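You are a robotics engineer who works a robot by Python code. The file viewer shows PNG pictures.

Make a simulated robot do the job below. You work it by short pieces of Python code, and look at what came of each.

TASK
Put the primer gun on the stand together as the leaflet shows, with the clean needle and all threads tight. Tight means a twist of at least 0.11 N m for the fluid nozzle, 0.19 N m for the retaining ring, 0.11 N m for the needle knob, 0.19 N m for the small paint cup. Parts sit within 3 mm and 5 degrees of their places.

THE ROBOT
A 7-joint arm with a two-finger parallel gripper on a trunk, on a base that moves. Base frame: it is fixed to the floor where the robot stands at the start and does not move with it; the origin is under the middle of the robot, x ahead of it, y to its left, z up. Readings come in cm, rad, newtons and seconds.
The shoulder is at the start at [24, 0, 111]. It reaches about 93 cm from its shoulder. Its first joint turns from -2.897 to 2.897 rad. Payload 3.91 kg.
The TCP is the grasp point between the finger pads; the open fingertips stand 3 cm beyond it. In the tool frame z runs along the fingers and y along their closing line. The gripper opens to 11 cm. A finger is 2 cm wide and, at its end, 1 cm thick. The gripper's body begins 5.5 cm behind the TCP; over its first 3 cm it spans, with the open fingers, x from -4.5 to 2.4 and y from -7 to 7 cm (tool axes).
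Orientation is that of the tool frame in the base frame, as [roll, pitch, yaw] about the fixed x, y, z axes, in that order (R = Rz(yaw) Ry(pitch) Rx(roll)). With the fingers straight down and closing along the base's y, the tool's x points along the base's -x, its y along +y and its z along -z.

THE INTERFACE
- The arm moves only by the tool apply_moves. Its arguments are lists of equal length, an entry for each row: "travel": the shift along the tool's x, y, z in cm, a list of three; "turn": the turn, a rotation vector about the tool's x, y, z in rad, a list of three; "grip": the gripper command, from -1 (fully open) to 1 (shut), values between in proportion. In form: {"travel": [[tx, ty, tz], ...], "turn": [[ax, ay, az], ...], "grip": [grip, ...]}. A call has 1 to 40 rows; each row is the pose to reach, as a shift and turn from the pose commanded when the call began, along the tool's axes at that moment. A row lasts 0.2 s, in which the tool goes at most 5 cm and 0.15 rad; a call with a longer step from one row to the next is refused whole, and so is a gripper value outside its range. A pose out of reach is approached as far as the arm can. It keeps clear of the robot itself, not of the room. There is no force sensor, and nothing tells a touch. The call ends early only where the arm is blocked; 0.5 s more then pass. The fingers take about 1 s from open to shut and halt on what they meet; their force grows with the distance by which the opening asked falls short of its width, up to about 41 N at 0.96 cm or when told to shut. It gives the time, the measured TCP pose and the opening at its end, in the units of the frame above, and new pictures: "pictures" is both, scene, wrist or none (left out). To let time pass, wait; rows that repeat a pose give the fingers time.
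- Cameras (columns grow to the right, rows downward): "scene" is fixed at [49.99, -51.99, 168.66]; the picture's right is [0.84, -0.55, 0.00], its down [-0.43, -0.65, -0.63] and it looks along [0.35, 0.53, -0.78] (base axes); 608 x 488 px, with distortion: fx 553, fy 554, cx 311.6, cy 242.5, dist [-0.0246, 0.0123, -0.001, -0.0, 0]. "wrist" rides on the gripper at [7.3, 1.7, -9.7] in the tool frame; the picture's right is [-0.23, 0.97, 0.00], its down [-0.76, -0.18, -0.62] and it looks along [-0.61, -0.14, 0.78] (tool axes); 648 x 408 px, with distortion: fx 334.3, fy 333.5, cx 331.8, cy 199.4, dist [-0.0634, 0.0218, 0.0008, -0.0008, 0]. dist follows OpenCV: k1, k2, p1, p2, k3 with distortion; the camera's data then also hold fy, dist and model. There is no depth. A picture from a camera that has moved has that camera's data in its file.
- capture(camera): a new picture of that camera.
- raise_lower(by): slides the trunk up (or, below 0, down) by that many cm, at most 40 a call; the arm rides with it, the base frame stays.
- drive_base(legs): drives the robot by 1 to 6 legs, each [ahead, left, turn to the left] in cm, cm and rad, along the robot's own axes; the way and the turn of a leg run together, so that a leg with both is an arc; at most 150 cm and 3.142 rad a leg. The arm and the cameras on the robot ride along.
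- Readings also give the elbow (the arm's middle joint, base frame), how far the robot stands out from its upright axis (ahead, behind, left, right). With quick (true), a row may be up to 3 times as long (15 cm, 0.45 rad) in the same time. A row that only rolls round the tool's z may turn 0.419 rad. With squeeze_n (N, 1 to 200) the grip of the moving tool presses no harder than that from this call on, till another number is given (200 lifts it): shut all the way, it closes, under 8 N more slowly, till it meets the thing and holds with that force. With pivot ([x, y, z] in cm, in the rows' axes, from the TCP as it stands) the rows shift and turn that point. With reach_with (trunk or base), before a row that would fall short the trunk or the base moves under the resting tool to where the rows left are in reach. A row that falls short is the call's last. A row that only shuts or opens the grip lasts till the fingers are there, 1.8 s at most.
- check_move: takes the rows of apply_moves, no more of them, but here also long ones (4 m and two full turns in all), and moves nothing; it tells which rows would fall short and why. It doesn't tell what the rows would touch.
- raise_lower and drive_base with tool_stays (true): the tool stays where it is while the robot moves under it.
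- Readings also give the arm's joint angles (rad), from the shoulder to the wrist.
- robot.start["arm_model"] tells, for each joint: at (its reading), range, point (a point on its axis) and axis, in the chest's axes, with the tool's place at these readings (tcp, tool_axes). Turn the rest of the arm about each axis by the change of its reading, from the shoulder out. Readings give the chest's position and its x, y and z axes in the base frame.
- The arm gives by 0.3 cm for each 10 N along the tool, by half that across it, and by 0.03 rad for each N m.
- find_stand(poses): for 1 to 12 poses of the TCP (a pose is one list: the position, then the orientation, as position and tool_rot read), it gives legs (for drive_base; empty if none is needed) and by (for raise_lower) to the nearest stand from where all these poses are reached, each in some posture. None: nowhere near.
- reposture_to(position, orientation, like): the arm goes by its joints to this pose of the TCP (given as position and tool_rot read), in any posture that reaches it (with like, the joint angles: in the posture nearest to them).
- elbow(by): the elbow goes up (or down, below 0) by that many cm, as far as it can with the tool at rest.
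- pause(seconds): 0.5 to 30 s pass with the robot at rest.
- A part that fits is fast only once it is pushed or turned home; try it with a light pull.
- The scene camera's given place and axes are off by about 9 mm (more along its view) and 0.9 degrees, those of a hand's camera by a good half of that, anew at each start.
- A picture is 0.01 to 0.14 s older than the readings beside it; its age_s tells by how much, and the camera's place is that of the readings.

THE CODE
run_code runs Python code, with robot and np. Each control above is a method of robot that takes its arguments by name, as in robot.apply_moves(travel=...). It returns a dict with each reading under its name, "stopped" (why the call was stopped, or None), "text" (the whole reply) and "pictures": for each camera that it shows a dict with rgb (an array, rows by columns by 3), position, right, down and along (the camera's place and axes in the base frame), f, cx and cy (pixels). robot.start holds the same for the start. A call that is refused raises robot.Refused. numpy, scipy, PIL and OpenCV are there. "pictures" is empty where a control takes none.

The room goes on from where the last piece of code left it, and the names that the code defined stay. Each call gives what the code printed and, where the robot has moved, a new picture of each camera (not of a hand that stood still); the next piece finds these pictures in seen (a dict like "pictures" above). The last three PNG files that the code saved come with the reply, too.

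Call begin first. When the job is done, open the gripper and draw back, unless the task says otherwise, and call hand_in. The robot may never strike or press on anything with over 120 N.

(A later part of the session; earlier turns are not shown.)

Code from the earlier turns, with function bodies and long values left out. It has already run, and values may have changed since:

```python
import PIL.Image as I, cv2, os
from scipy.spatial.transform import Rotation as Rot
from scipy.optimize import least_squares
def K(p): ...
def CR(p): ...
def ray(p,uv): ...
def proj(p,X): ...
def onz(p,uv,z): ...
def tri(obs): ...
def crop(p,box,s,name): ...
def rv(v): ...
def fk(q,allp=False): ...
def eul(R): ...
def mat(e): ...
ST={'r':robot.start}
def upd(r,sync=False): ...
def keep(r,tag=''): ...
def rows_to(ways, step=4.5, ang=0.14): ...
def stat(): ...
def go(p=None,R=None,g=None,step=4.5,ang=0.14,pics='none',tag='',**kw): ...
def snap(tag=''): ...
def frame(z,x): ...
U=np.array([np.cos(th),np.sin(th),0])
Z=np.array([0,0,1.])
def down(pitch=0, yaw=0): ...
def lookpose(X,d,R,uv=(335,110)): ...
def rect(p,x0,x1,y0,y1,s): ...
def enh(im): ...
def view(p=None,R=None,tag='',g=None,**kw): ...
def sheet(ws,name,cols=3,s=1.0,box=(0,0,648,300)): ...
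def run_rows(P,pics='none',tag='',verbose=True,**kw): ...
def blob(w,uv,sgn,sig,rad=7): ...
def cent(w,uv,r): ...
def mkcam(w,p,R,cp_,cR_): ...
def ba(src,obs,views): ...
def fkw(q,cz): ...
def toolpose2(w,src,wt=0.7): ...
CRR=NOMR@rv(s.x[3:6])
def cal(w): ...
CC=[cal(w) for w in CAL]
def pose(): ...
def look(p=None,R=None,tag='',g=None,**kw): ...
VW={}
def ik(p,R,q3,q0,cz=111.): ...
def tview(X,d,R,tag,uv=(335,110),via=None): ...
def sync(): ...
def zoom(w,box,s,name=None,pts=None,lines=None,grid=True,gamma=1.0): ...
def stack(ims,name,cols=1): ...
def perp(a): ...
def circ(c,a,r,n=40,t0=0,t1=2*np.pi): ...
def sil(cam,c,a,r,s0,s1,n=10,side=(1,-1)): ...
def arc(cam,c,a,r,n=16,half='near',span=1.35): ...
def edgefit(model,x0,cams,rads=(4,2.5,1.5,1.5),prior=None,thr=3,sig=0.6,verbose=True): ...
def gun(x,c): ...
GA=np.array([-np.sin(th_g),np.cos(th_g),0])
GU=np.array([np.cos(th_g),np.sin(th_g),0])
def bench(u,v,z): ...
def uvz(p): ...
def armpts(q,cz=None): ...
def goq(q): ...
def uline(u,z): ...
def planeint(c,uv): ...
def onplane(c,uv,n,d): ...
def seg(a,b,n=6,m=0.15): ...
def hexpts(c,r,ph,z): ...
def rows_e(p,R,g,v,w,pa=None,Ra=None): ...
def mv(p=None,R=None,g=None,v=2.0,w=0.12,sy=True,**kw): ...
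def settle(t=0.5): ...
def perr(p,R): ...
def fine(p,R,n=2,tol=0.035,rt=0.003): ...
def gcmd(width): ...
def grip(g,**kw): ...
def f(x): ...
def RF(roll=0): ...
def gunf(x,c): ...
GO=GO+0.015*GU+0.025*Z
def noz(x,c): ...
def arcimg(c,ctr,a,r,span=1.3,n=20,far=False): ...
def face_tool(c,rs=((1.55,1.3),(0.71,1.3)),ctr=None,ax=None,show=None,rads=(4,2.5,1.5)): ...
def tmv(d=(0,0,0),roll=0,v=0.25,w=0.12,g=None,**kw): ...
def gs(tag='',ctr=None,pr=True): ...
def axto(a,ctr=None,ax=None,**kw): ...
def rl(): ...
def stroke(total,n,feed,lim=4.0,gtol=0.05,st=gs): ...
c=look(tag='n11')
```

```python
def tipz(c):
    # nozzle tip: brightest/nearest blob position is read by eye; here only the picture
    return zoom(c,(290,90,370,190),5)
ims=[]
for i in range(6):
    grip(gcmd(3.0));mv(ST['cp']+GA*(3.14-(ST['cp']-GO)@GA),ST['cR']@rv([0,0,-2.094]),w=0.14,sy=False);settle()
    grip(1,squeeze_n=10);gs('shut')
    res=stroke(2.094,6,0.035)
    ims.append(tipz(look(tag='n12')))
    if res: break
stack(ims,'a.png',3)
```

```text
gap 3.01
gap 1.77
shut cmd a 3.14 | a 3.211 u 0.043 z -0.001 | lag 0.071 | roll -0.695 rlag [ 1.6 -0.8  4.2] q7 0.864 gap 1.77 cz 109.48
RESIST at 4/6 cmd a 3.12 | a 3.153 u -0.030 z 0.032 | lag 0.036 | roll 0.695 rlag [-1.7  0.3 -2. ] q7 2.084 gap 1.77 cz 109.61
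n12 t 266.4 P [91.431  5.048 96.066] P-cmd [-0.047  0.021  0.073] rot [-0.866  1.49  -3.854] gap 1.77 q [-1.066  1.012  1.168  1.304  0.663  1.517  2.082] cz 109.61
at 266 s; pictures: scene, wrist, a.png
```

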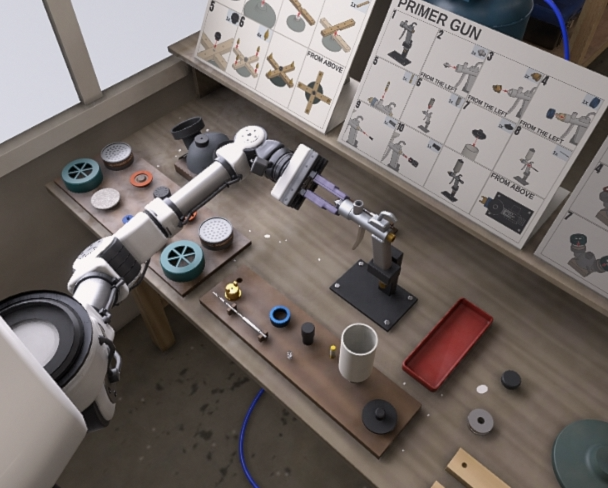

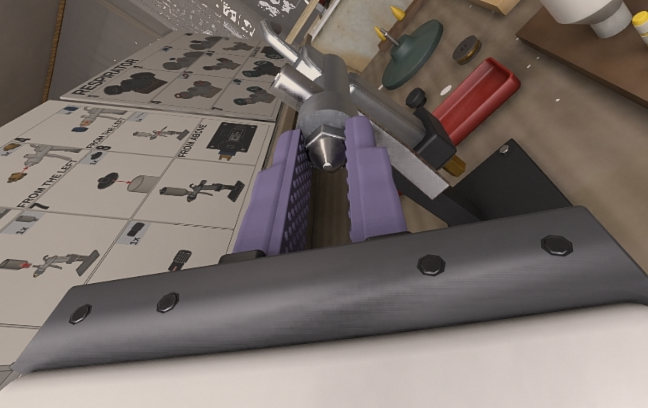

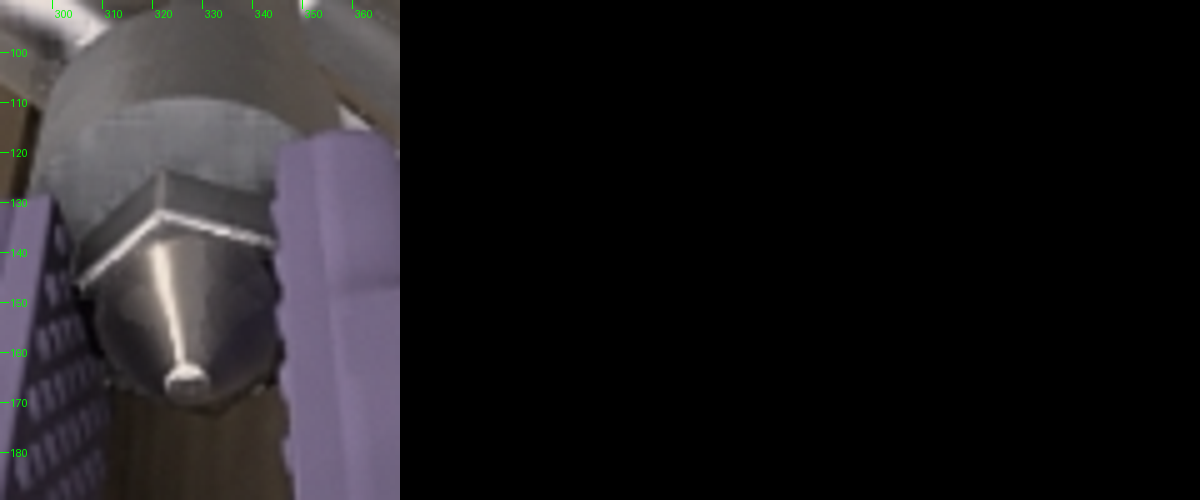

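```python
def stroke(total,n,feed,lim=6.5,gtol=0.05,st=gs):
    g0=ST['r']['finger_gap'];L=[]
    for k in range(n):
        tmv([0,0,feed/n],roll=total/n,w=0.12);settle();r_=rl();L.append(round(r_,1))
        if r_<-lim or abs(ST['r']['finger_gap']-g0)>gtol:
            st('RESIST at %d/%d %s'%(k+1,n,np.array(L)));return k+1
    st('end %s'%np.array(L));return 0
res=stroke(0.698,2,0.01);ims=[]
for i in range(6):
    if res: break
    grip(gcmd(3.0));mv(ST['cp']+GA*(3.14-(ST['cp']-GO)@GA),ST['cR']@rv([0,0,-2.094]),w=0.14,sy=False);settle()
    grip(1,squeeze_n=10)
    res=stroke(2.094,6,0.035)
    ims.append(tipz(look(tag='n12')))
if ims: stack(ims,'a.png',3)
```

```text
end [0.5 1.4] cmd a 3.11 | a 3.197 u -0.038 z -0.038 | lag 0.090 | roll 1.396 rlag [ 0.3 -1.8  1.4] q7 2.723 gap 1.77 cz 109.43
gap 2.96
gap 1.79
end [1.6 4.3 5.8 0.9 4.9 2.7] cmd a 3.11 | a 3.143 u -0.032 z -0.078 | lag 0.038 | roll 1.398 rlag [ 5.3 -1.6  2.7] q7 2.721 gap 1.79 cz 109.41
n12 t 287.4 P [91.421  5.036 95.986] P-cmd [-0.06   0.019 -0.007] rot [ 5.205 -1.373  2.651] gap 1.79 q [-1.021  0.932  1.028  1.307  0.777  1.569  2.721] cz 109.41
gap 2.99
gap 1.76
end [0.3 3.7 2.1 2.  5.3 4.1] cmd a 3.11 | a 3.074 u 0.020 z -0.095 | lag -0.031 | roll 1.399 rlag [-1.5  1.8  4.1] q7 2.719 gap 1.76 cz 109.45
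n12 t 304.9 P [91.498  4.989 95.969] P-cmd [ 0.017 -0.027 -0.024] rot [-1.226  1.693  4.325] gap 1.76 q [-1.014  0.929  1.018  1.304  0.789  1.578  2.719] cz 109.45
gap 2.98
gap 1.8
end [1.8 4.  2.3 4.8 4.3 4.7] cmd a 3.11 | a 3.066 u 0.005 z -0.096 | lag -0.039 | roll 1.400 rlag [ 2.1 -0.1  4.7] q7 2.716 gap 1.80 cz 109.32
n12 t 322.7 P [91.445  4.962 95.962] P-cmd [-0.035 -0.055 -0.031] rot [1.554 1.222 4.738] gap 1.8 q [-1.014  0.929  1.016  1.307  0.787  1.576  2.716] cz 109.32
gap 2.98
gap 1.76
end [ 4.2  1.7 -1.3  2.5  5.2  3.1] cmd a 3.11 | a 2.981 u -0.034 z -0.064 | lag -0.124 | roll 1.398 rlag [-2.7  0.4  3.1] q7 2.712 gap 1.76 cz 109.48
n12 t 340.4 P [91.474  4.879 96.005] P-cmd [-0.006 -0.137  0.012] rot [-2.816  0.157  3.034] gap 1.76 q [-1.012  0.925  1.011  1.309  0.796  1.578  2.712] cz 109.48
gap 2.95
gap 1.79
end [4.1 2.1 2.6 1.7 0.6 4.4] cmd a 3.11 | a 3.005 u 0.018 z 0.069 | lag -0.100 | roll 1.400 rlag [-1.2  0.1  4.4] q7 2.717 gap 1.79 cz 109.59
n12 t 358.1 P [91.519  4.922 96.066] P-cmd [ 0.039 -0.094  0.073] rot [-1.056  0.128  5.805] gap 1.79 q [-1.014  0.929  1.018  1.307  0.789  1.574  2.719] cz 109.59
gap 2.96
gap 2.89
RESIST at 1/6 [3.1] cmd a 3.13 | a 3.089 u 0.012 z 0.041 | lag -0.045 | roll -0.347 rlag [2.  0.8 3.1] q7 1.145 gap 2.02 cz 109.43
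n12 t 366.8 P [91.499  4.985 96.076] P-cmd [ 0.026 -0.059  0.083] rot [1.667 0.876 3.309] gap 2.02 q [-1.112  1.133  1.354  1.309  0.489  1.442  1.145] cz 109.43
at 367 s; pictures: scene, wrist, a.png
```

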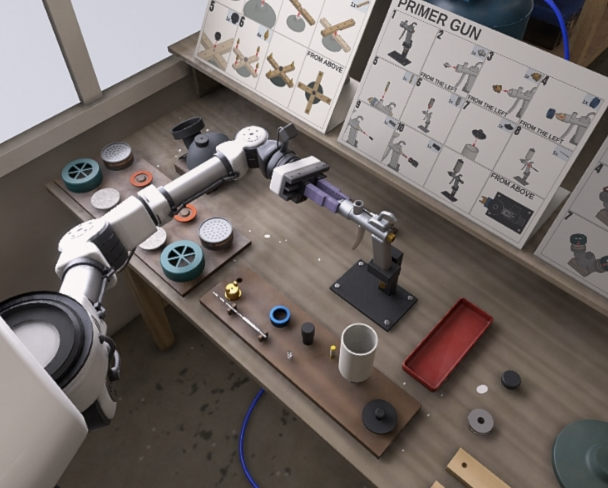

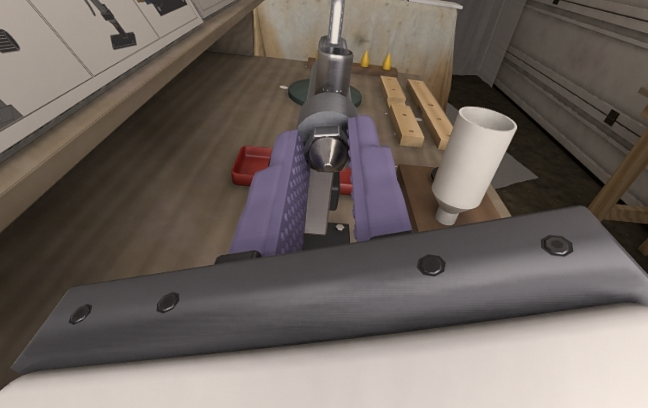

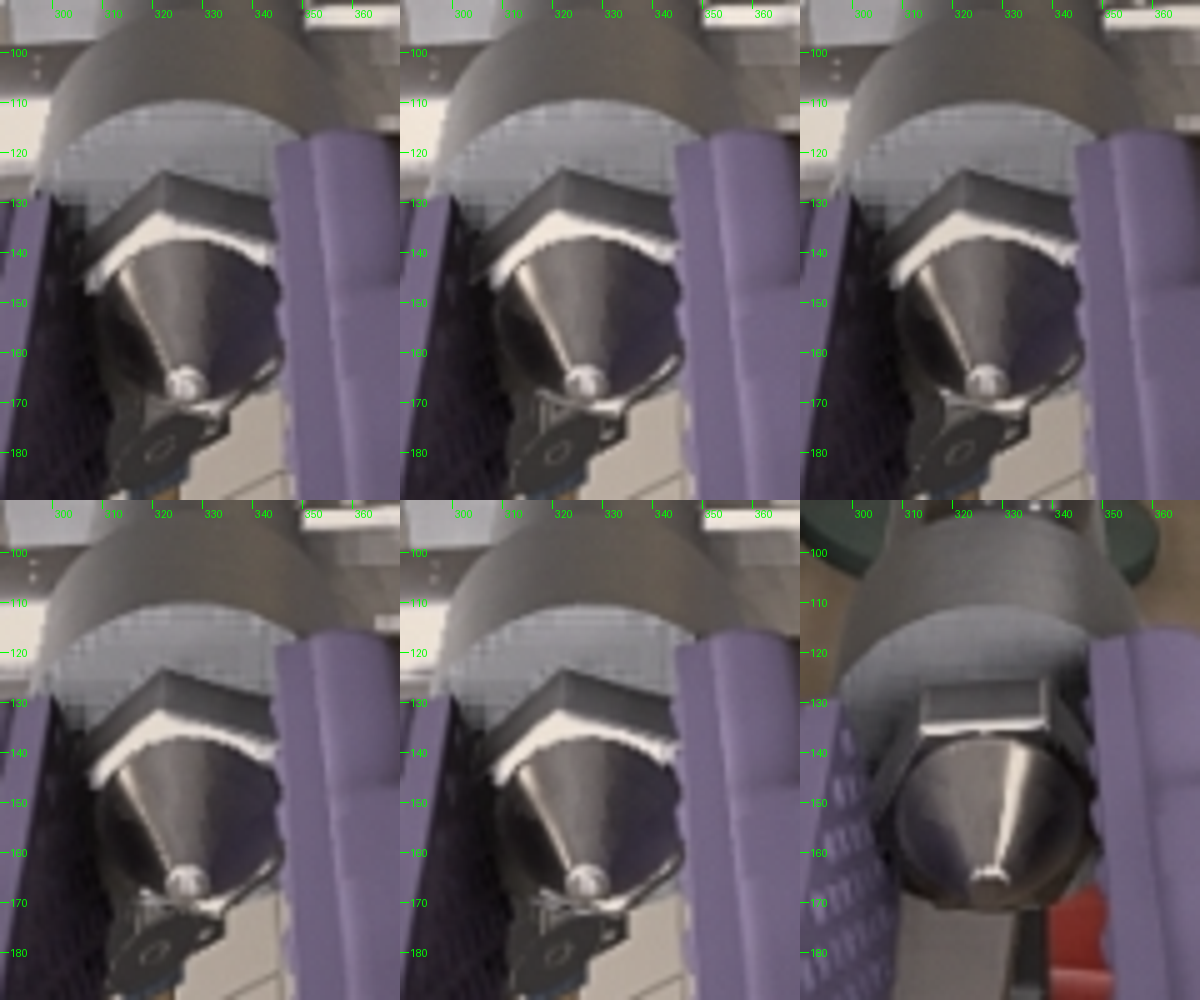

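```python
grip(gcmd(4.5));tmv([0,0,-1.5],v=0.4);settle();gs()
sync();mv(GO+GA*9-GU*4.5+Z*0.0,rv(Z*0.5)@RF(1.2),g=gcmd(8),v=1.0,w=0.08)
a=look(tag='side1');print(uvz(np.array(ST['r']['elbow'])))
zoom(a,(230,20,430,190),6,'a.png',lines=[circ(GO,GA,1.55)])
```

```text
gap 4.51
 cmd a 4.63 | a 4.466 u -0.040 z -0.012 | lag -0.169 | roll -0.346 rlag [0.8 0.9 4.2] q7 1.152 gap 4.51 cz 109.43
side1 t 375.4 P [85.633  9.601 96.05 ] P-cmd [0.011 0.025 0.01 ] rot [ 2.339 -0.944 -4.139] gap 8.01 q [-1.482  0.754  1.182  1.765  0.993  1.166  2.323] cz 109.5
[41.419  1.201 83.89 ]
at 375 s; pictures: scene, wrist, a.png
```

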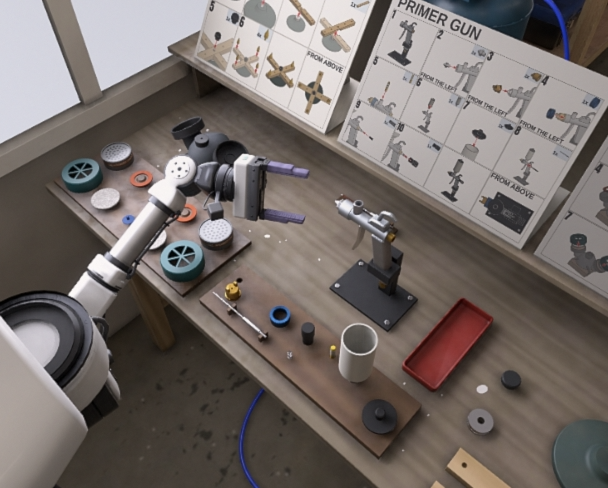

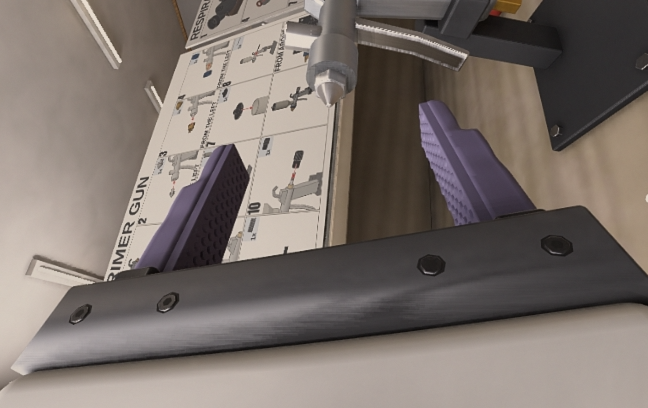

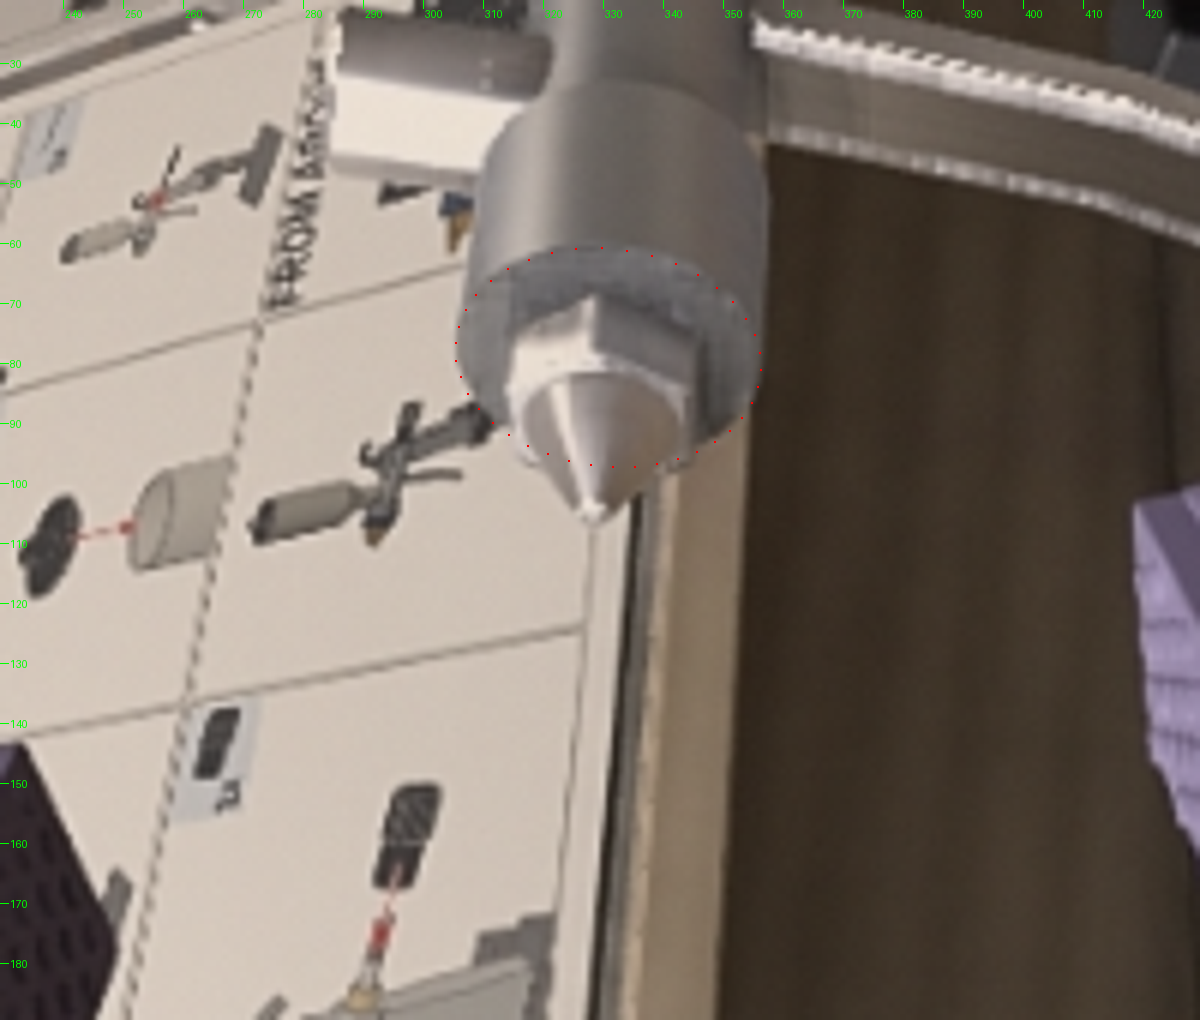

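```python
def onaxis(c,uv,ctr,ax):
    o,d=ray(c,uv);A_=np.array([d,-ax]).T;x=np.linalg.lstsq(A_,ctr-o,rcond=None)[0];return x[1],np.linalg.norm(o+d*x[0]-ctr-ax*x[1])
def oncyl(c,uv,ctr,ax,r):
    o,d=ray(c,uv);o2=o-ctr;op=o2-ax*(o2@ax);dp=d-ax*(d@ax);t=np.roots([dp@dp,2*op@dp,op@op-r*r]).real.min();X=o2+d*t;return X@ax,np.arctan2(-X@GU,X[2])
print('tip',onaxis(a,(328.3,105),GO,GA))
print('hex corner bottom',oncyl(a,(328.6,68.3),GO,GA,1.03),'top',oncyl(a,(327.6,78.3),GO,GA,1.03),'face',oncyl(a,(329,60.4),GO,GA,1.55))
```

```text
tip (np.float64(1.890667290418415), np.float64(0.007098278153192085))
hex corner bottom (np.float64(0.044104108793669834), np.float64(1.330042685582733)) top (np.float64(0.8101048569459888), np.float64(1.3312487721772812)) face (np.float64(-0.038184195436568376), np.float64(1.3834912750105168))
at 375 s; pictures: none, as the robot has not moved
```

```python
mv(GO+GA*7,RF(0),g=gcmd(3.0),v=1.0,w=0.08);mv(GO+GA*6,RF(-0.764),v=1.0);mv(GO+GA*4.2,RF(-0.764),v=0.4);fine(GO+GA*4.2,RF(-0.764))
c=look(tag='n13');t=face_tool(c,((1.55,1.2),));tmv([t[0],t[1],t[2]-3.27]);settle();gs();ims=[tipz(look(tag='n13'))]
for i in range(4):
    if i:
        grip(gcmd(3.0));a_,l=gs(pr=False);mv(ST['cp']+GA*(3.27-a_),ST['cR']@rv([0,0,-2.094]),w=0.14,sy=False);settle()
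    gp=grip(1,squeeze_n=10)
    if gp>1.85: settle(1.0);gs('late')
    res=stroke(2.094,8,0.03)
    ims.append(tipz(look(tag='n12')))
    if res: break
stack(ims,'a.png',3)
```

```text
fine [-0.009 -0.01  -0.147] [ 2.074 -1.192  4.279] q [-1.133  1.204  1.452  1.29   0.387  1.429  0.801] cz 109.56
n13 t 387.3 P [91.192  6.068 95.941] P-cmd [ 0.025 -0.027 -0.033] rot [ 5.134  0.793 -1.111] gap 2.98 q [-1.133  1.204  1.452  1.29   0.387  1.429  0.801] cz 109.56
target in tool [0.043 0.067 4.195] shift [-0.003 -0.001 -0.031]
 cmd a 3.30 | a 3.311 u -0.070 z 0.002 | lag 0.008 | roll -0.762 rlag [ 5.9 -1.  -1.4] q7 0.794 gap 2.98 cz 109.56
n13 t 389.7 P [91.363  5.214 96.042] P-cmd [-0.019  0.018 -0.01 ] rot [ 6.046 -0.983 -1.633] gap 2.98 q [-1.133  1.201  1.454  1.314  0.393  1.407  0.794] cz 109.56
gap 1.8
end [-3.8 -3.7 -3.2 -0.2  1.1  0.7 -1.6  0.7] cmd a 3.27 | a 3.257 u -0.015 z -0.067 | lag -0.016 | roll 1.334 rlag [ 1.3 -4.   0.7] q7 2.651 gap 1.79 cz 109.44
n12 t 405.1 P [91.432  5.129 95.977] P-cmd [ 0.041 -0.038 -0.075] rot [ 1.275 -4.308  0.725] gap 1.79 q [-1.023  0.927  1.021  1.312  0.789  1.567  2.651] cz 109.44
gap 2.97
gap 1.79
end [-5.   2.6  1.1 -4.4 -0.2 -1.6  0.8 -4.2] cmd a 3.26 | a 3.322 u -0.021 z -0.019 | lag 0.066 | roll 1.329 rlag [-1.3 -3.2 -4.2] q7 2.651 gap 1.79 cz 109.53
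n12 t 425.8 P [91.408  5.209 96.033] P-cmd [ 0.014  0.059 -0.019] rot [-1.099 -3.56  -4.334] gap 1.79 q [-1.026  0.934  1.03   1.309  0.782  1.566  2.651] cz 109.53
gap 2.98
gap 1.76
RESIST at 1/8 [-4.5] cmd a 3.20 | a 3.179 u -0.044 z -0.081 | lag -0.021 | roll -0.504 rlag [ 1.   2.3 -4.5] q7 1.011 gap 1.95 cz 109.58
n12 t 435.6 P [91.412  5.088 95.968] P-cmd [ 0.004 -0.008 -0.085] rot [ 1.027  2.319 -4.606] gap 1.95 q [-1.122  1.15   1.388  1.311  0.459  1.428  1.011] cz 109.58
at 436 s; pictures: scene, wrist, a.png
```

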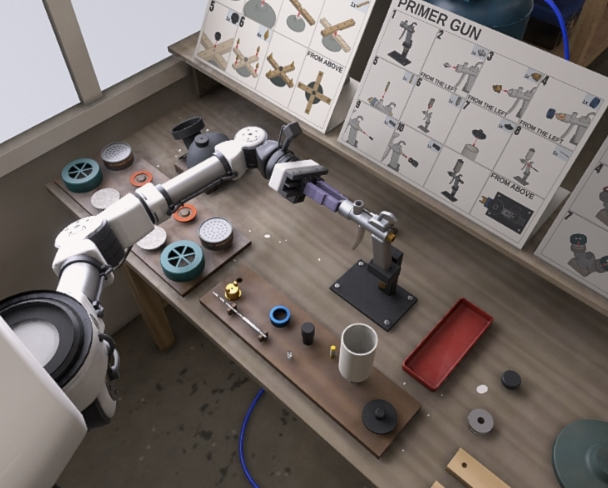

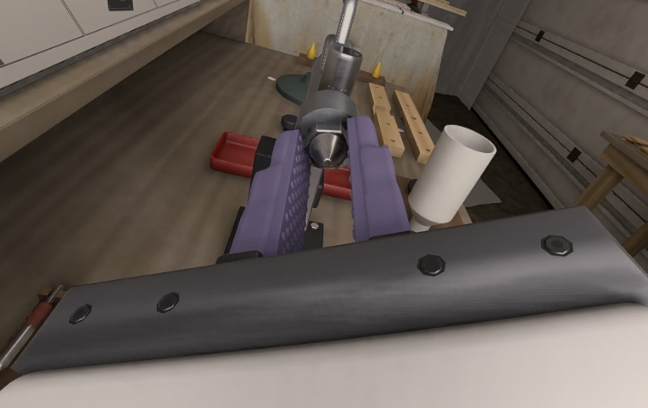

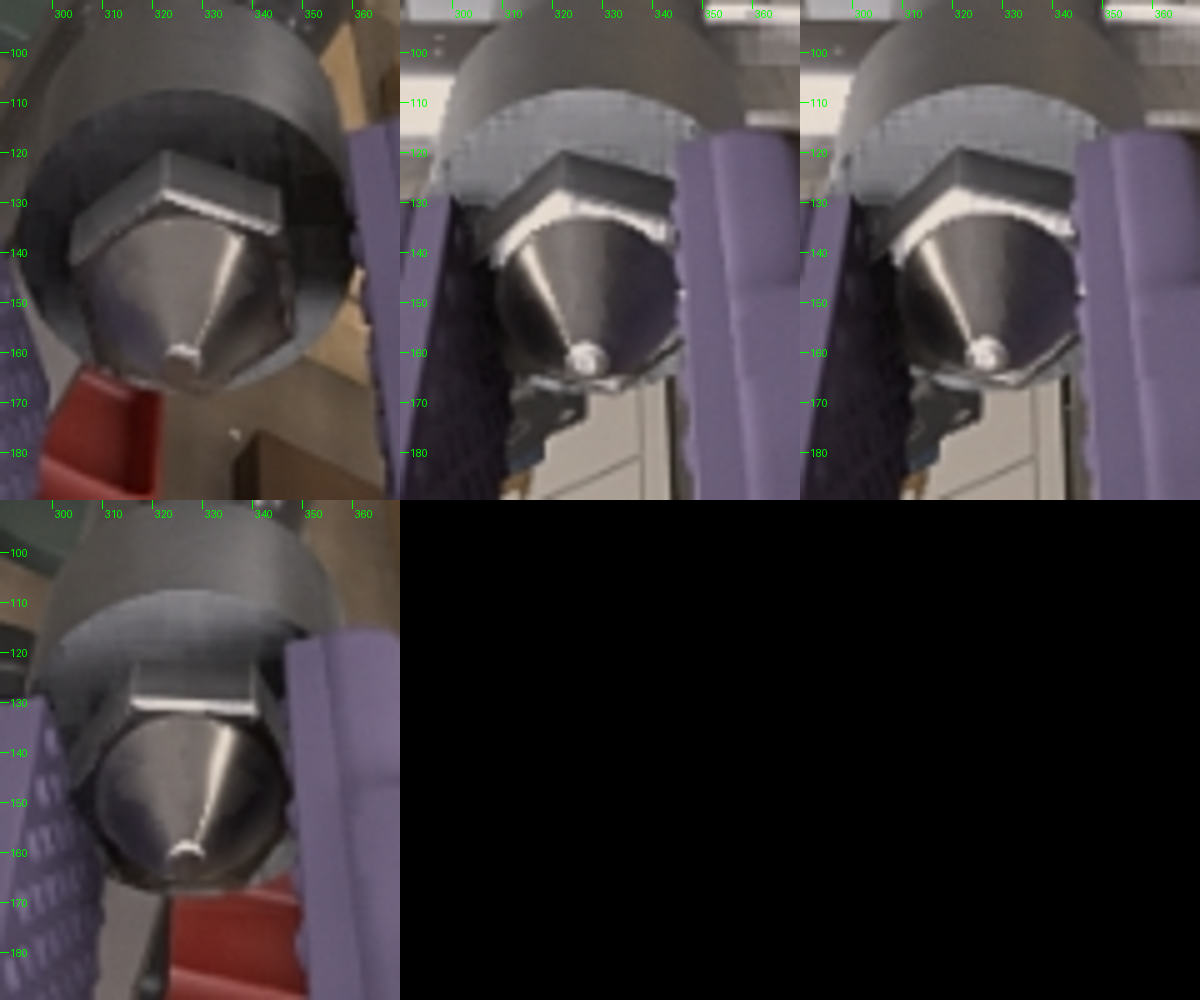

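```python
def imrot(c1,c2,rowmax=200):
    # relative camera rotation from far background, in tool axes (mrad)
    g1_,g2_=[cv2.cvtColor(c['rgb'],cv2.COLOR_RGB2GRAY) for c in (c1,c2)]
    m=np.zeros_like(g1_);m[5:190,5:225]=255;m[5:190,435:640]=255;m[5:95,225:435]=255
    p=cv2.goodFeaturesToTrack(g1_,200,0.02,6,mask=m);q,st_,er=cv2.calcOpticalFlowPyrLK(g1_,g2_,p,None,winSize=(21,21));ok=st_[:,0]==1
    def d(u):
        x=cv2.undistortPoints(u.astype(float),K(c1),c1['dist'])[:,0];x=np.c_[x,np.ones(len(x))]@CRR.T;return x/np.linalg.norm(x,axis=1)[:,None]
    a_,b_=d(p[ok]),d(q[ok]);s_=least_squares(lambda w:((b_@rv(w).T)-a_).ravel()*334,np.zeros(3),loss='cauchy',f_scale=0.2)
    return s_.x*1000
grip(gcmd(3.0));tmv(roll=-0.262);settle();gs('flat')
grip(1,squeeze_n=30);c0=look(tag='t0');gs('shut');tot=0;prev=c0;acc=0
for k in range(10):
    tmv(roll=0.04);c=look(tag='t');acc+=imrot(prev,c)[2]-40;prev=c;gs('%d imlag %.1f'%(k,acc))
    if acc<-8.5: break
zoom(c,(270,70,390,200),6,'a.png')
```

```text
gap 3.05
flat cmd a 3.20 | a 3.145 u -0.025 z -0.092 | lag -0.055 | roll -0.760 rlag [-2.   3.1  0.7] q7 0.787 gap 3.05 cz 109.58
gap 1.74
t0 t 440.9 P [91.442  5.049 96.009] P-cmd [ 0.033 -0.046 -0.044] rot [-2.478  3.067  2.667] gap 1.74 q [-1.126  1.183  1.435  1.309  0.408  1.415  0.789] cz 109.58
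shut cmd a 3.20 | a 3.143 u -0.027 z -0.088 | lag -0.056 | roll -0.758 rlag [-2.5  3.   2.7] q7 0.789 gap 1.74 cz 109.58
t t 441.9 P [91.449  5.081 95.981] P-cmd [ 0.04  -0.014 -0.072] rot [ 1.642 -0.375 -6.853] gap 1.74 q [-1.126  1.18   1.428  1.309  0.419  1.417  0.813] cz 109.58
0 imlag -9.6 cmd a 3.20 | a 3.197 u -0.018 z -0.091 | lag -0.003 | roll -0.728 rlag [ 1.8 -0.2 -7.1] q7 0.813 gap 1.74 cz 109.58
at 442 s; pictures: scene, wrist, a.png
```

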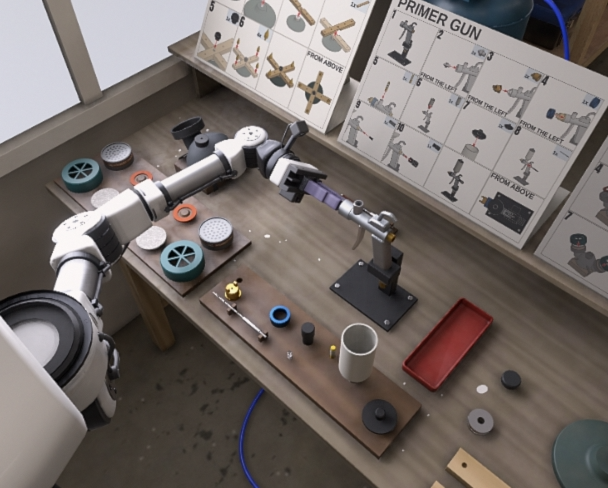

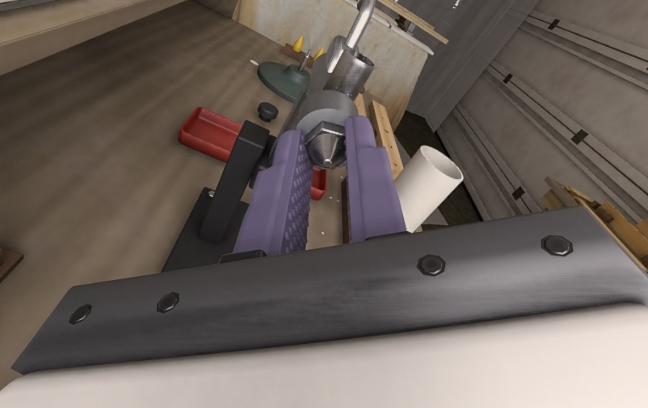

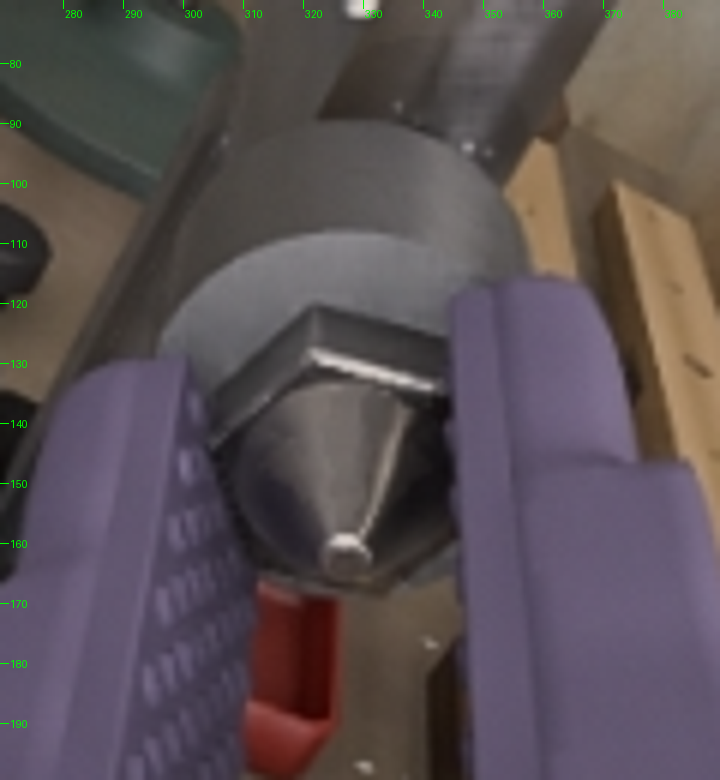

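```python
tmv(roll=0.02);c=look(tag='t');acc+=imrot(prev,c)[2]-20;prev=c;gs('imlag %.1f'%acc)
grip(gcmd(3.2));c=look(tag='t');w_=imrot(prev,c);print('springback mrad',w_,'twist Nm',w_[2]/30);gs()
```

```text
t t 442.8 P [91.436  5.053 95.99 ] P-cmd [ 0.027 -0.043 -0.063] rot [-0.57   0.596 -7.851] gap 1.74 q [-1.127  1.192  1.442  1.311  0.4    1.412  0.841] cz 109.44
imlag -11.0 cmd a 3.20 | a 3.140 u -0.028 z -0.076 | lag -0.060 | roll -0.709 rlag [-0.3  0.7 -8. ] q7 0.841 gap 1.74 cz 109.44
gap 3.24
t t 444.6 P [91.448  5.124 96.012] P-cmd [ 0.039  0.028 -0.04 ] rot [-0.987  2.945  1.15 ] gap 3.24 q [-1.127  1.19   1.438  1.309  0.401  1.414  0.848] cz 109.44
springback mrad [-1.599  0.414  7.13 ] twist Nm 0.23765105164592445
 cmd a 3.20 | a 3.220 u -0.007 z -0.043 | lag 0.020 | roll -0.700 rlag [-0.8  3.1  1.3] q7 0.848 gap 3.24 cz 109.44
at 445 s; pictures: scene, wrist
```

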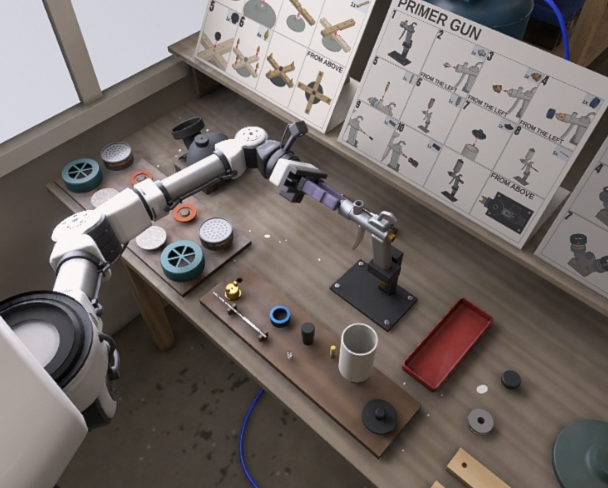

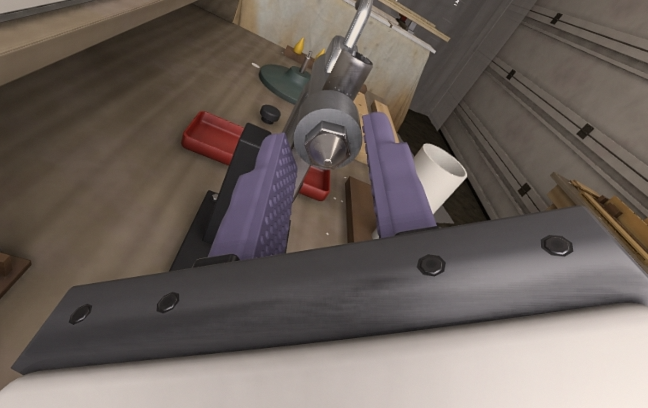

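```python
tmv([0,0,-3],v=0.6)
mv(GO+GA*10+Z*4,rv(U*0.5)@RF(0),v=2)
mv(bench(76,-9,98),down(0)@rv([0,0,-0.8]),g=gcmd(4.0),v=2.5)
CPp=np.array([70.76,7.78,0]);Rc=down(0)@rv([0,0,-0.5])
mv(CPp+[0,0,89],Rc,v=1.5);mv(CPp+[0,0,86],Rc,v=0.6)
k1=look(tag='k1')
def capm(x,c):
    o=np.array([x[0],x[1],0]);zb,rf,hf,rb,zt,rt=x[2:8]
    L=sil(c,o,Z,rb,zb+hf+0.5,zt-0.4,6)+[arc(c,o+Z*zb,Z,rf,14,'near',1.2),circ(o+Z*zt,Z,0.2,12)]
    if c['tag']=='n2': L=sil(c,o,Z,rb,zb+hf+0.7,zt-0.4,6)+[arc(c,o+Z*(zb+hf),Z,rf,14,'near',1.7),arc(c,o+Z*zt,Z,rt,14,'near',1.5)]
    return L
xc=edgefit(capm,[70.76,7.78,77.72,1.52,0.4,1.28,79.84,1.12],[VW['n2'],VW['n3'],VW['n4'],k1],prior=lambda x:np.array([(x[2]-77.72)*30]))
stack([zoom(VW['n2'],(310,0,430,120),5,lines=capm(xc,VW['n2'])),zoom(VW['n4'],(205,35,325,155),5,lines=capm(xc,VW['n4'])),zoom(k1,(270,50,390,170),5,lines=capm(xc,k1))],'a.png',3)
```

```text
k1 t 456.5 P [70.786  7.797 86.107] P-cmd [0.026 0.017 0.107] rot [ 1.375 -3.587  4.812] gap 4.06 q [-1.508  1.585  1.665  2.258  1.623  1.487  1.894] cz 109.5
fit [70.821  7.824 77.725  1.459  0.325  1.339 79.947  1.203] med 0.3657423065484635 n 134 / 155
at 456 s; pictures: scene, wrist, a.png
```

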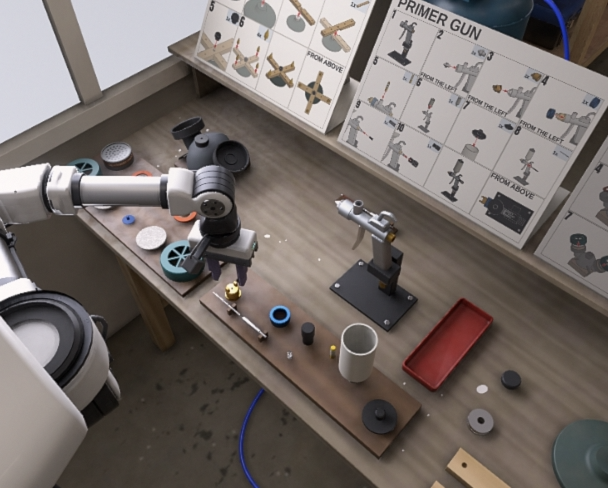

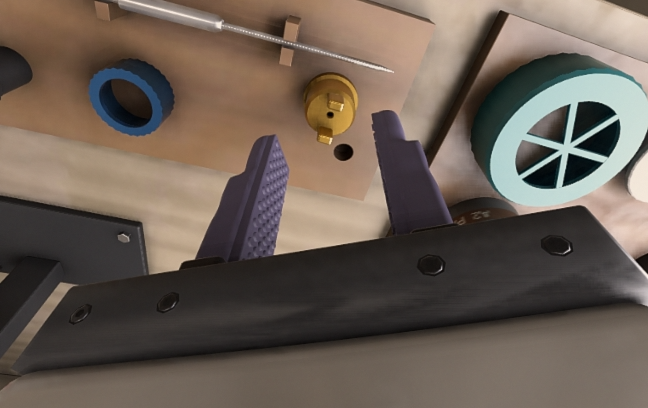

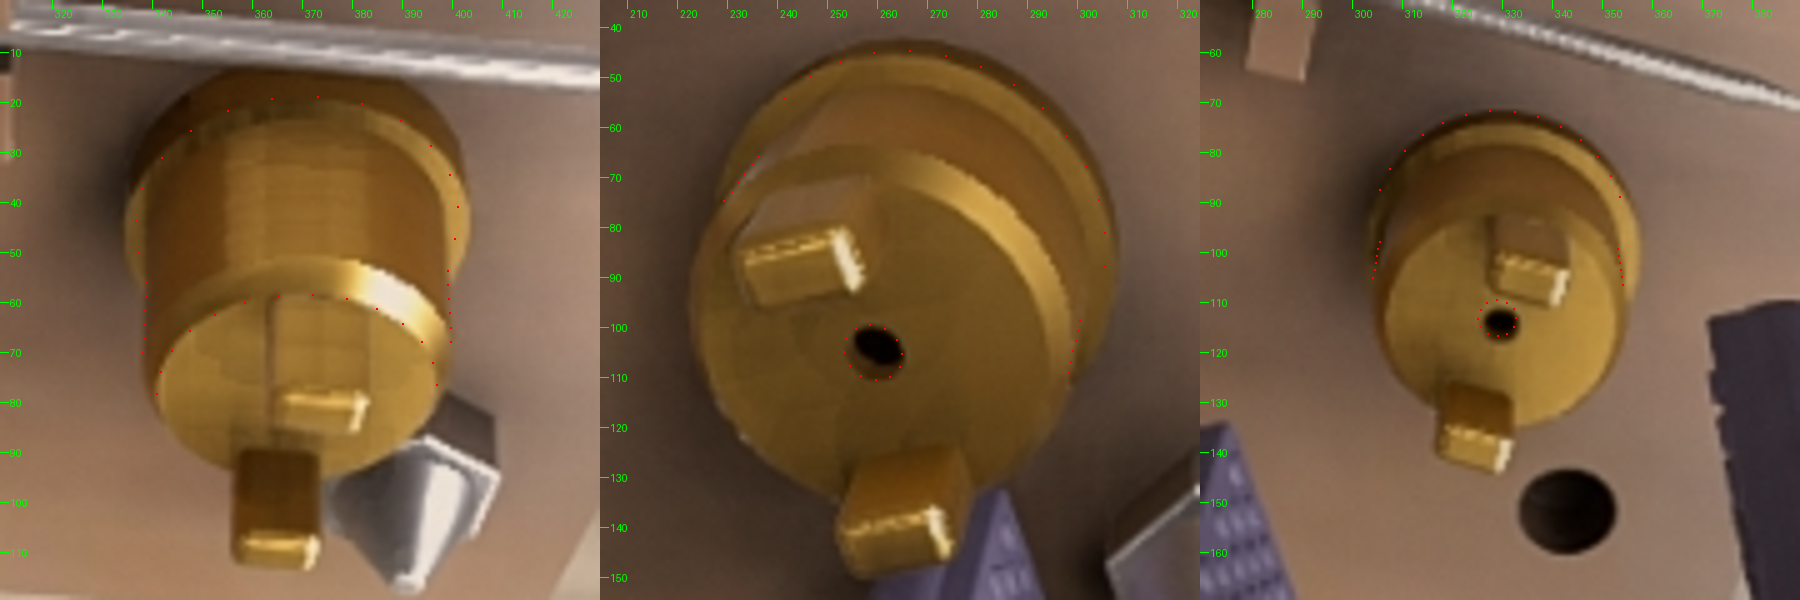

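```python
H,e=tri([(k1,(329.7,113.8)),(VW['n4'],(259.7,104.3)),(VW['n3'],(274.6,72)),(VW['n1'],(299.2,55.2))]);print(H,e)
h1=onz(k1,(335.5,105),80.93);h2=onz(k1,(324.3,139.5),80.93);print(h1,h2,np.arctan2(*(h2-h1)[[1,0]]))
h1=onz(VW['n4'],(244.5,87.5),80.93);h2=onz(VW['n4'],(263,143),80.93);print(h1,h2,np.arctan2(*(h2-h1)[[1,0]]))
NT,e=tri([(k1,(393,72)),(VW['n2'],(450,16.5)),(CC[0],(484.5,19.5))]);print('needle tip',NT,uvz(NT),e)
for yy in (1.75,2.8):
    for xx in (-1,1): print(uvz(np.array([70.8,7.82,0])+Rc@np.array([xx,yy,0])))
```

```text
[70.743  7.828 80.058] [array([ 0. , -0.9]), array([-1.2, -0.1]), array([-0.1,  0.1]), array([1.2, 1.4])]
[69.906  7.686 80.93 ] [71.823  8.12  80.93 ] 0.22277492160179502
[69.85   7.644 80.93 ] [71.754  8.036 80.93 ] 0.20331903088402126
needle tip [67.539  9.711 79.023] [67.82  -7.504 79.023] [array([-0.3, -1.1]), array([-0.1,  0.2]), array([0.6, 0.5])]
[70.542 -8.136  0.   ]
[68.787 -9.095  0.   ]
[70.039 -7.214  0.   ]
[68.284 -8.173  0.   ]
at 456 s; pictures: none, as the robot has not moved
```

```python
Rc=down(0)@rv([0,0,-0.25]);CPp=np.array([70.81,7.84,81.19])
mv(CPp+[0,0,3.5],Rc,g=gcmd(3.7),v=0.5);fine(CPp+[0,0,3.5],Rc)
mv(CPp+[0,0,0.5],Rc,v=0.35);mv(CPp,Rc,v=0.2);fine(CPp,Rc)
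k2=look(tag='k2')
def axpts(k,zs,x=0,y=0): return [k['P']+k['R']@np.array([x,y,z]) for z in zs]
def tcirc(k,z,r,x=0,y=0): return circ(k['P']+k['R']@np.array([x,y,z]),k['R'][:,2],r)
zoom(k2,(260,80,400,220),6,'a.png',pts=axpts(k2,[1.25]),lines=[tcirc(k2,1.25,1.2),tcirc(k2,3.5,1.55)])
```

```text
fine [-0.05   0.019  0.064] [-2.324  3.796 -2.182] q [-1.503  1.581  1.703  2.248  1.642  1.464  2.145] cz 109.5
fine [ 0.034 -0.006 -0.06 ] [-3.557 -1.953 -5.208] q [-1.497  1.536  1.778  2.232  1.724  1.426  2.147] cz 109.23
k2 t 466.7 P [70.819  7.82  81.095] P-cmd [ 0.107 -0.066 -0.058] rot [10.044  0.902 -3.612] gap 3.65 q [-1.497  1.536  1.778  2.232  1.724  1.426  2.147] cz 109.23
at 467 s; pictures: scene, wrist, a.png
```

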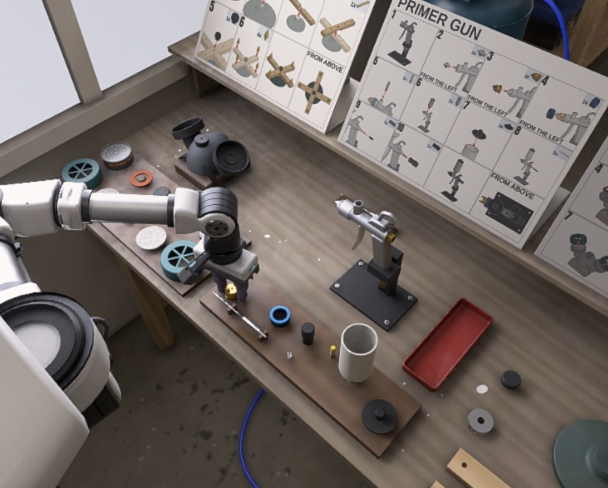

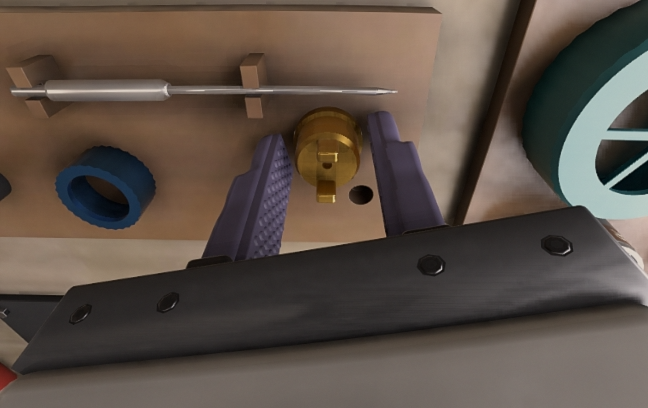

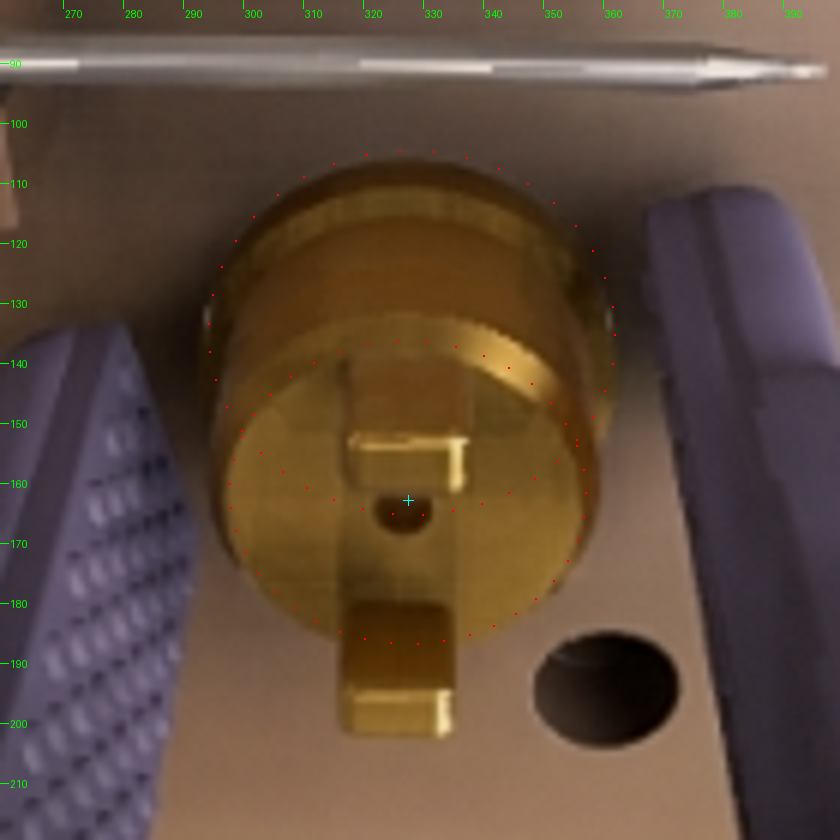

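```python
grip(1,squeeze_n=25);k3=look(tag='k3')
mv(ST['cp']+[0,0,1.0],v=0.25,sy=False);mv(ST['cp']+[0,0,7],v=1.0);k4=look(tag='k4')
stack([zoom(k,(270,90,390,215),7,pts=axpts(k,[1.17]),lines=[tcirc(k,1.17,1.2),tcirc(k,3.4,1.55)]) for k in (k3,k4)],'a.png',2)
```

```text
gap 2.91
k3 t 468.8 P [70.807  7.859 81.092] P-cmd [ 0.095 -0.027 -0.061] rot [ 7.78   0.522 -3.403] gap 2.91 q [-1.497  1.536  1.778  2.232  1.726  1.428  2.147] cz 109.23
k4 t 473.2 P [70.705  7.872 89.185] P-cmd [-0.008 -0.014  0.032] rot [-0.015 -1.02  -0.183] gap 2.91 q [-1.515  1.642  1.588  2.258  1.525  1.51   2.154] cz 109.23
at 473 s; pictures: scene, wrist, a.png
```

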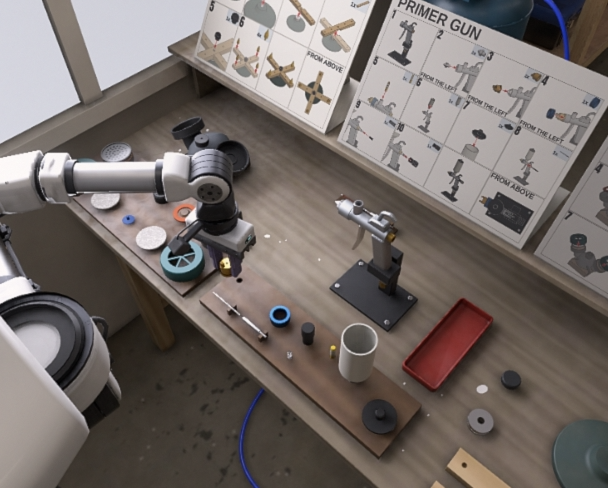

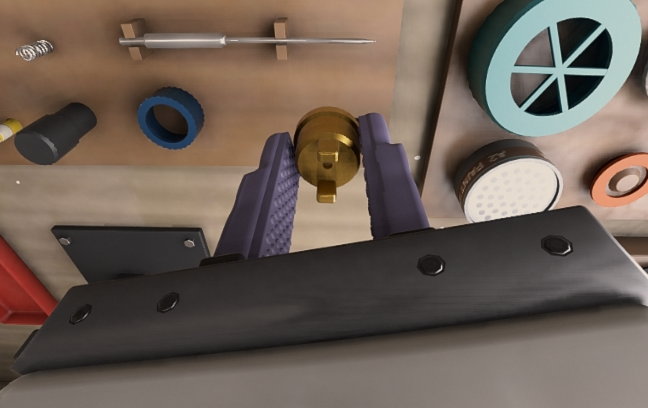

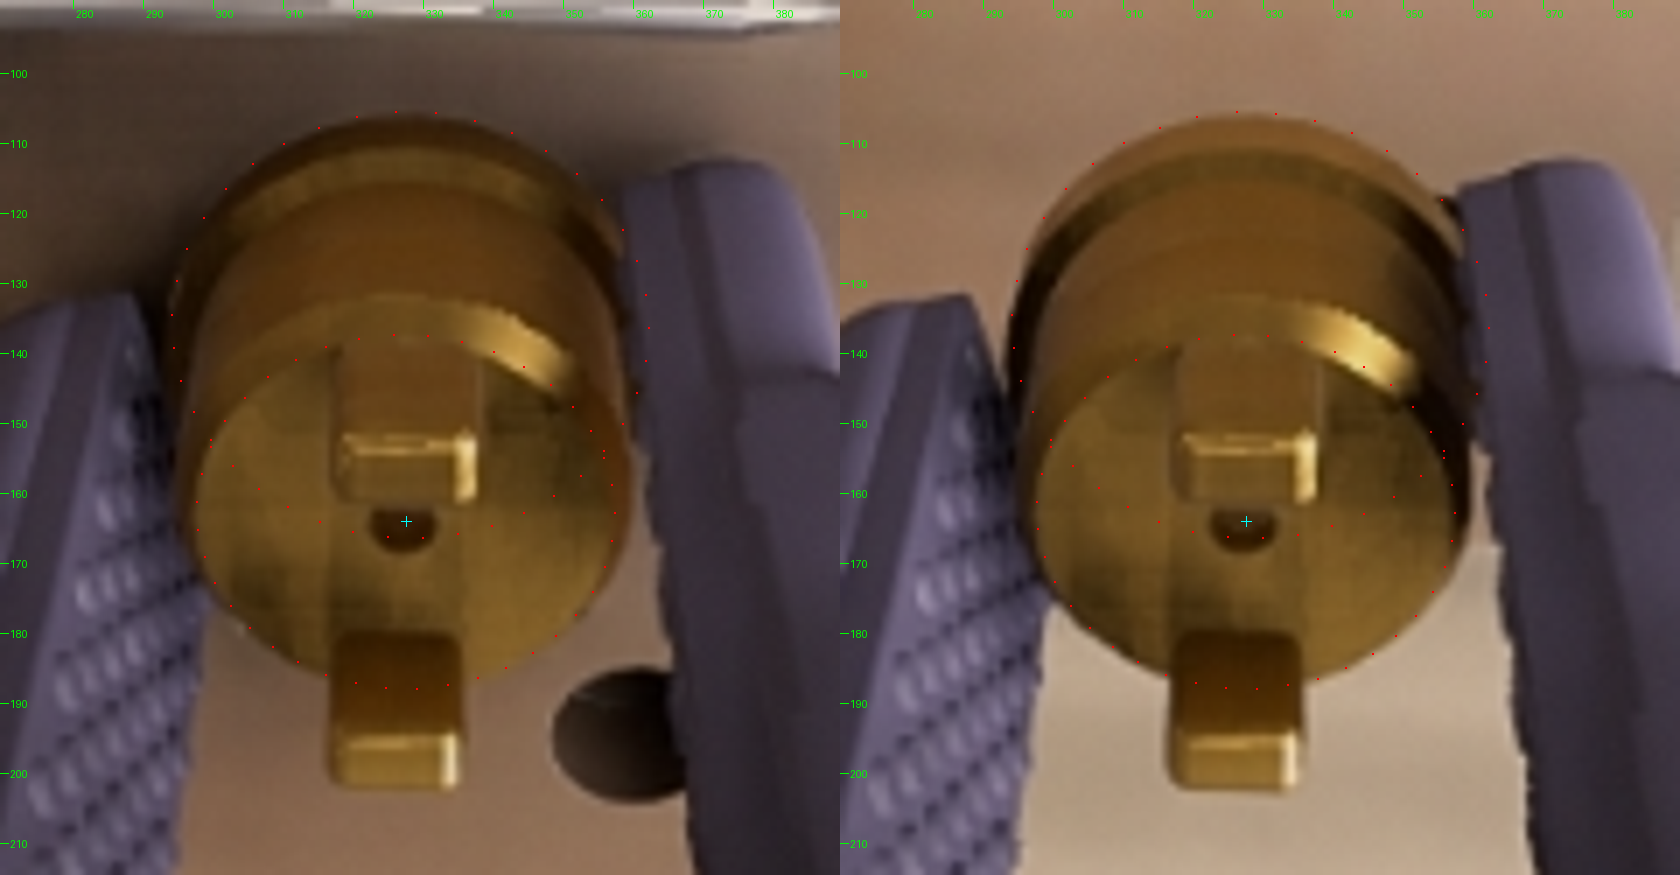

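```python
P3=k3['P'].copy()
mv(P3+[0,0,1.5],Rc,v=1.0);mv(P3+[0,0,0.3],Rc,v=0.25);fine(P3+[0,0,0.2],Rc,n=1);mv(ST['cp']-[0,0,0.22],sy=False,v=0.1);settle();print(pose()[0])
grip(gcmd(3.7));mv(ST['cp']+[0,0,0.33],sy=False,v=0.2);settle();print(pose()[0])
grip(1,squeeze_n=25);k3=look(tag='k3')
mv(ST['cp']+[0,0,1.0],v=0.25,sy=False);mv(ST['cp']+[0,0,7],v=1.0);k4=look(tag='k4')
zc=k3['P'][2]-77.69;print(zc)
stack([zoom(k,(270,90,390,215),7,pts=axpts(k,[zc-2.23]),lines=[tcirc(k,zc-2.23,1.2),tcirc(k,zc,1.55)]) for k in (k3,k4)],'a.png',2)
```

```text
fine [-0.048  0.013  0.078] [-3.009  1.065  2.581] q [-1.497  1.571  1.758  2.239  1.684  1.424  2.138] cz 108.15
[70.942  7.866 81.099]
gap 3.72
[70.88   7.857 81.459]
gap 2.54
k3 t 484.6 P [70.866  7.84  81.437] P-cmd [ 0.011 -0.006  0.013] rot [ 3.898  4.113 -5.487] gap 2.54 q [-1.494  1.573  1.756  2.238  1.682  1.424  2.136] cz 108.15
k4 t 488.9 P [70.912  7.834 89.456] P-cmd [ 0.057 -0.012  0.032] rot [-1.591 -0.601  0.598] gap 2.54 q [-1.51   1.674  1.567  2.253  1.487  1.508  2.147] cz 108.15
3.7472522116172797
at 489 s; pictures: scene, wrist, a.png
```

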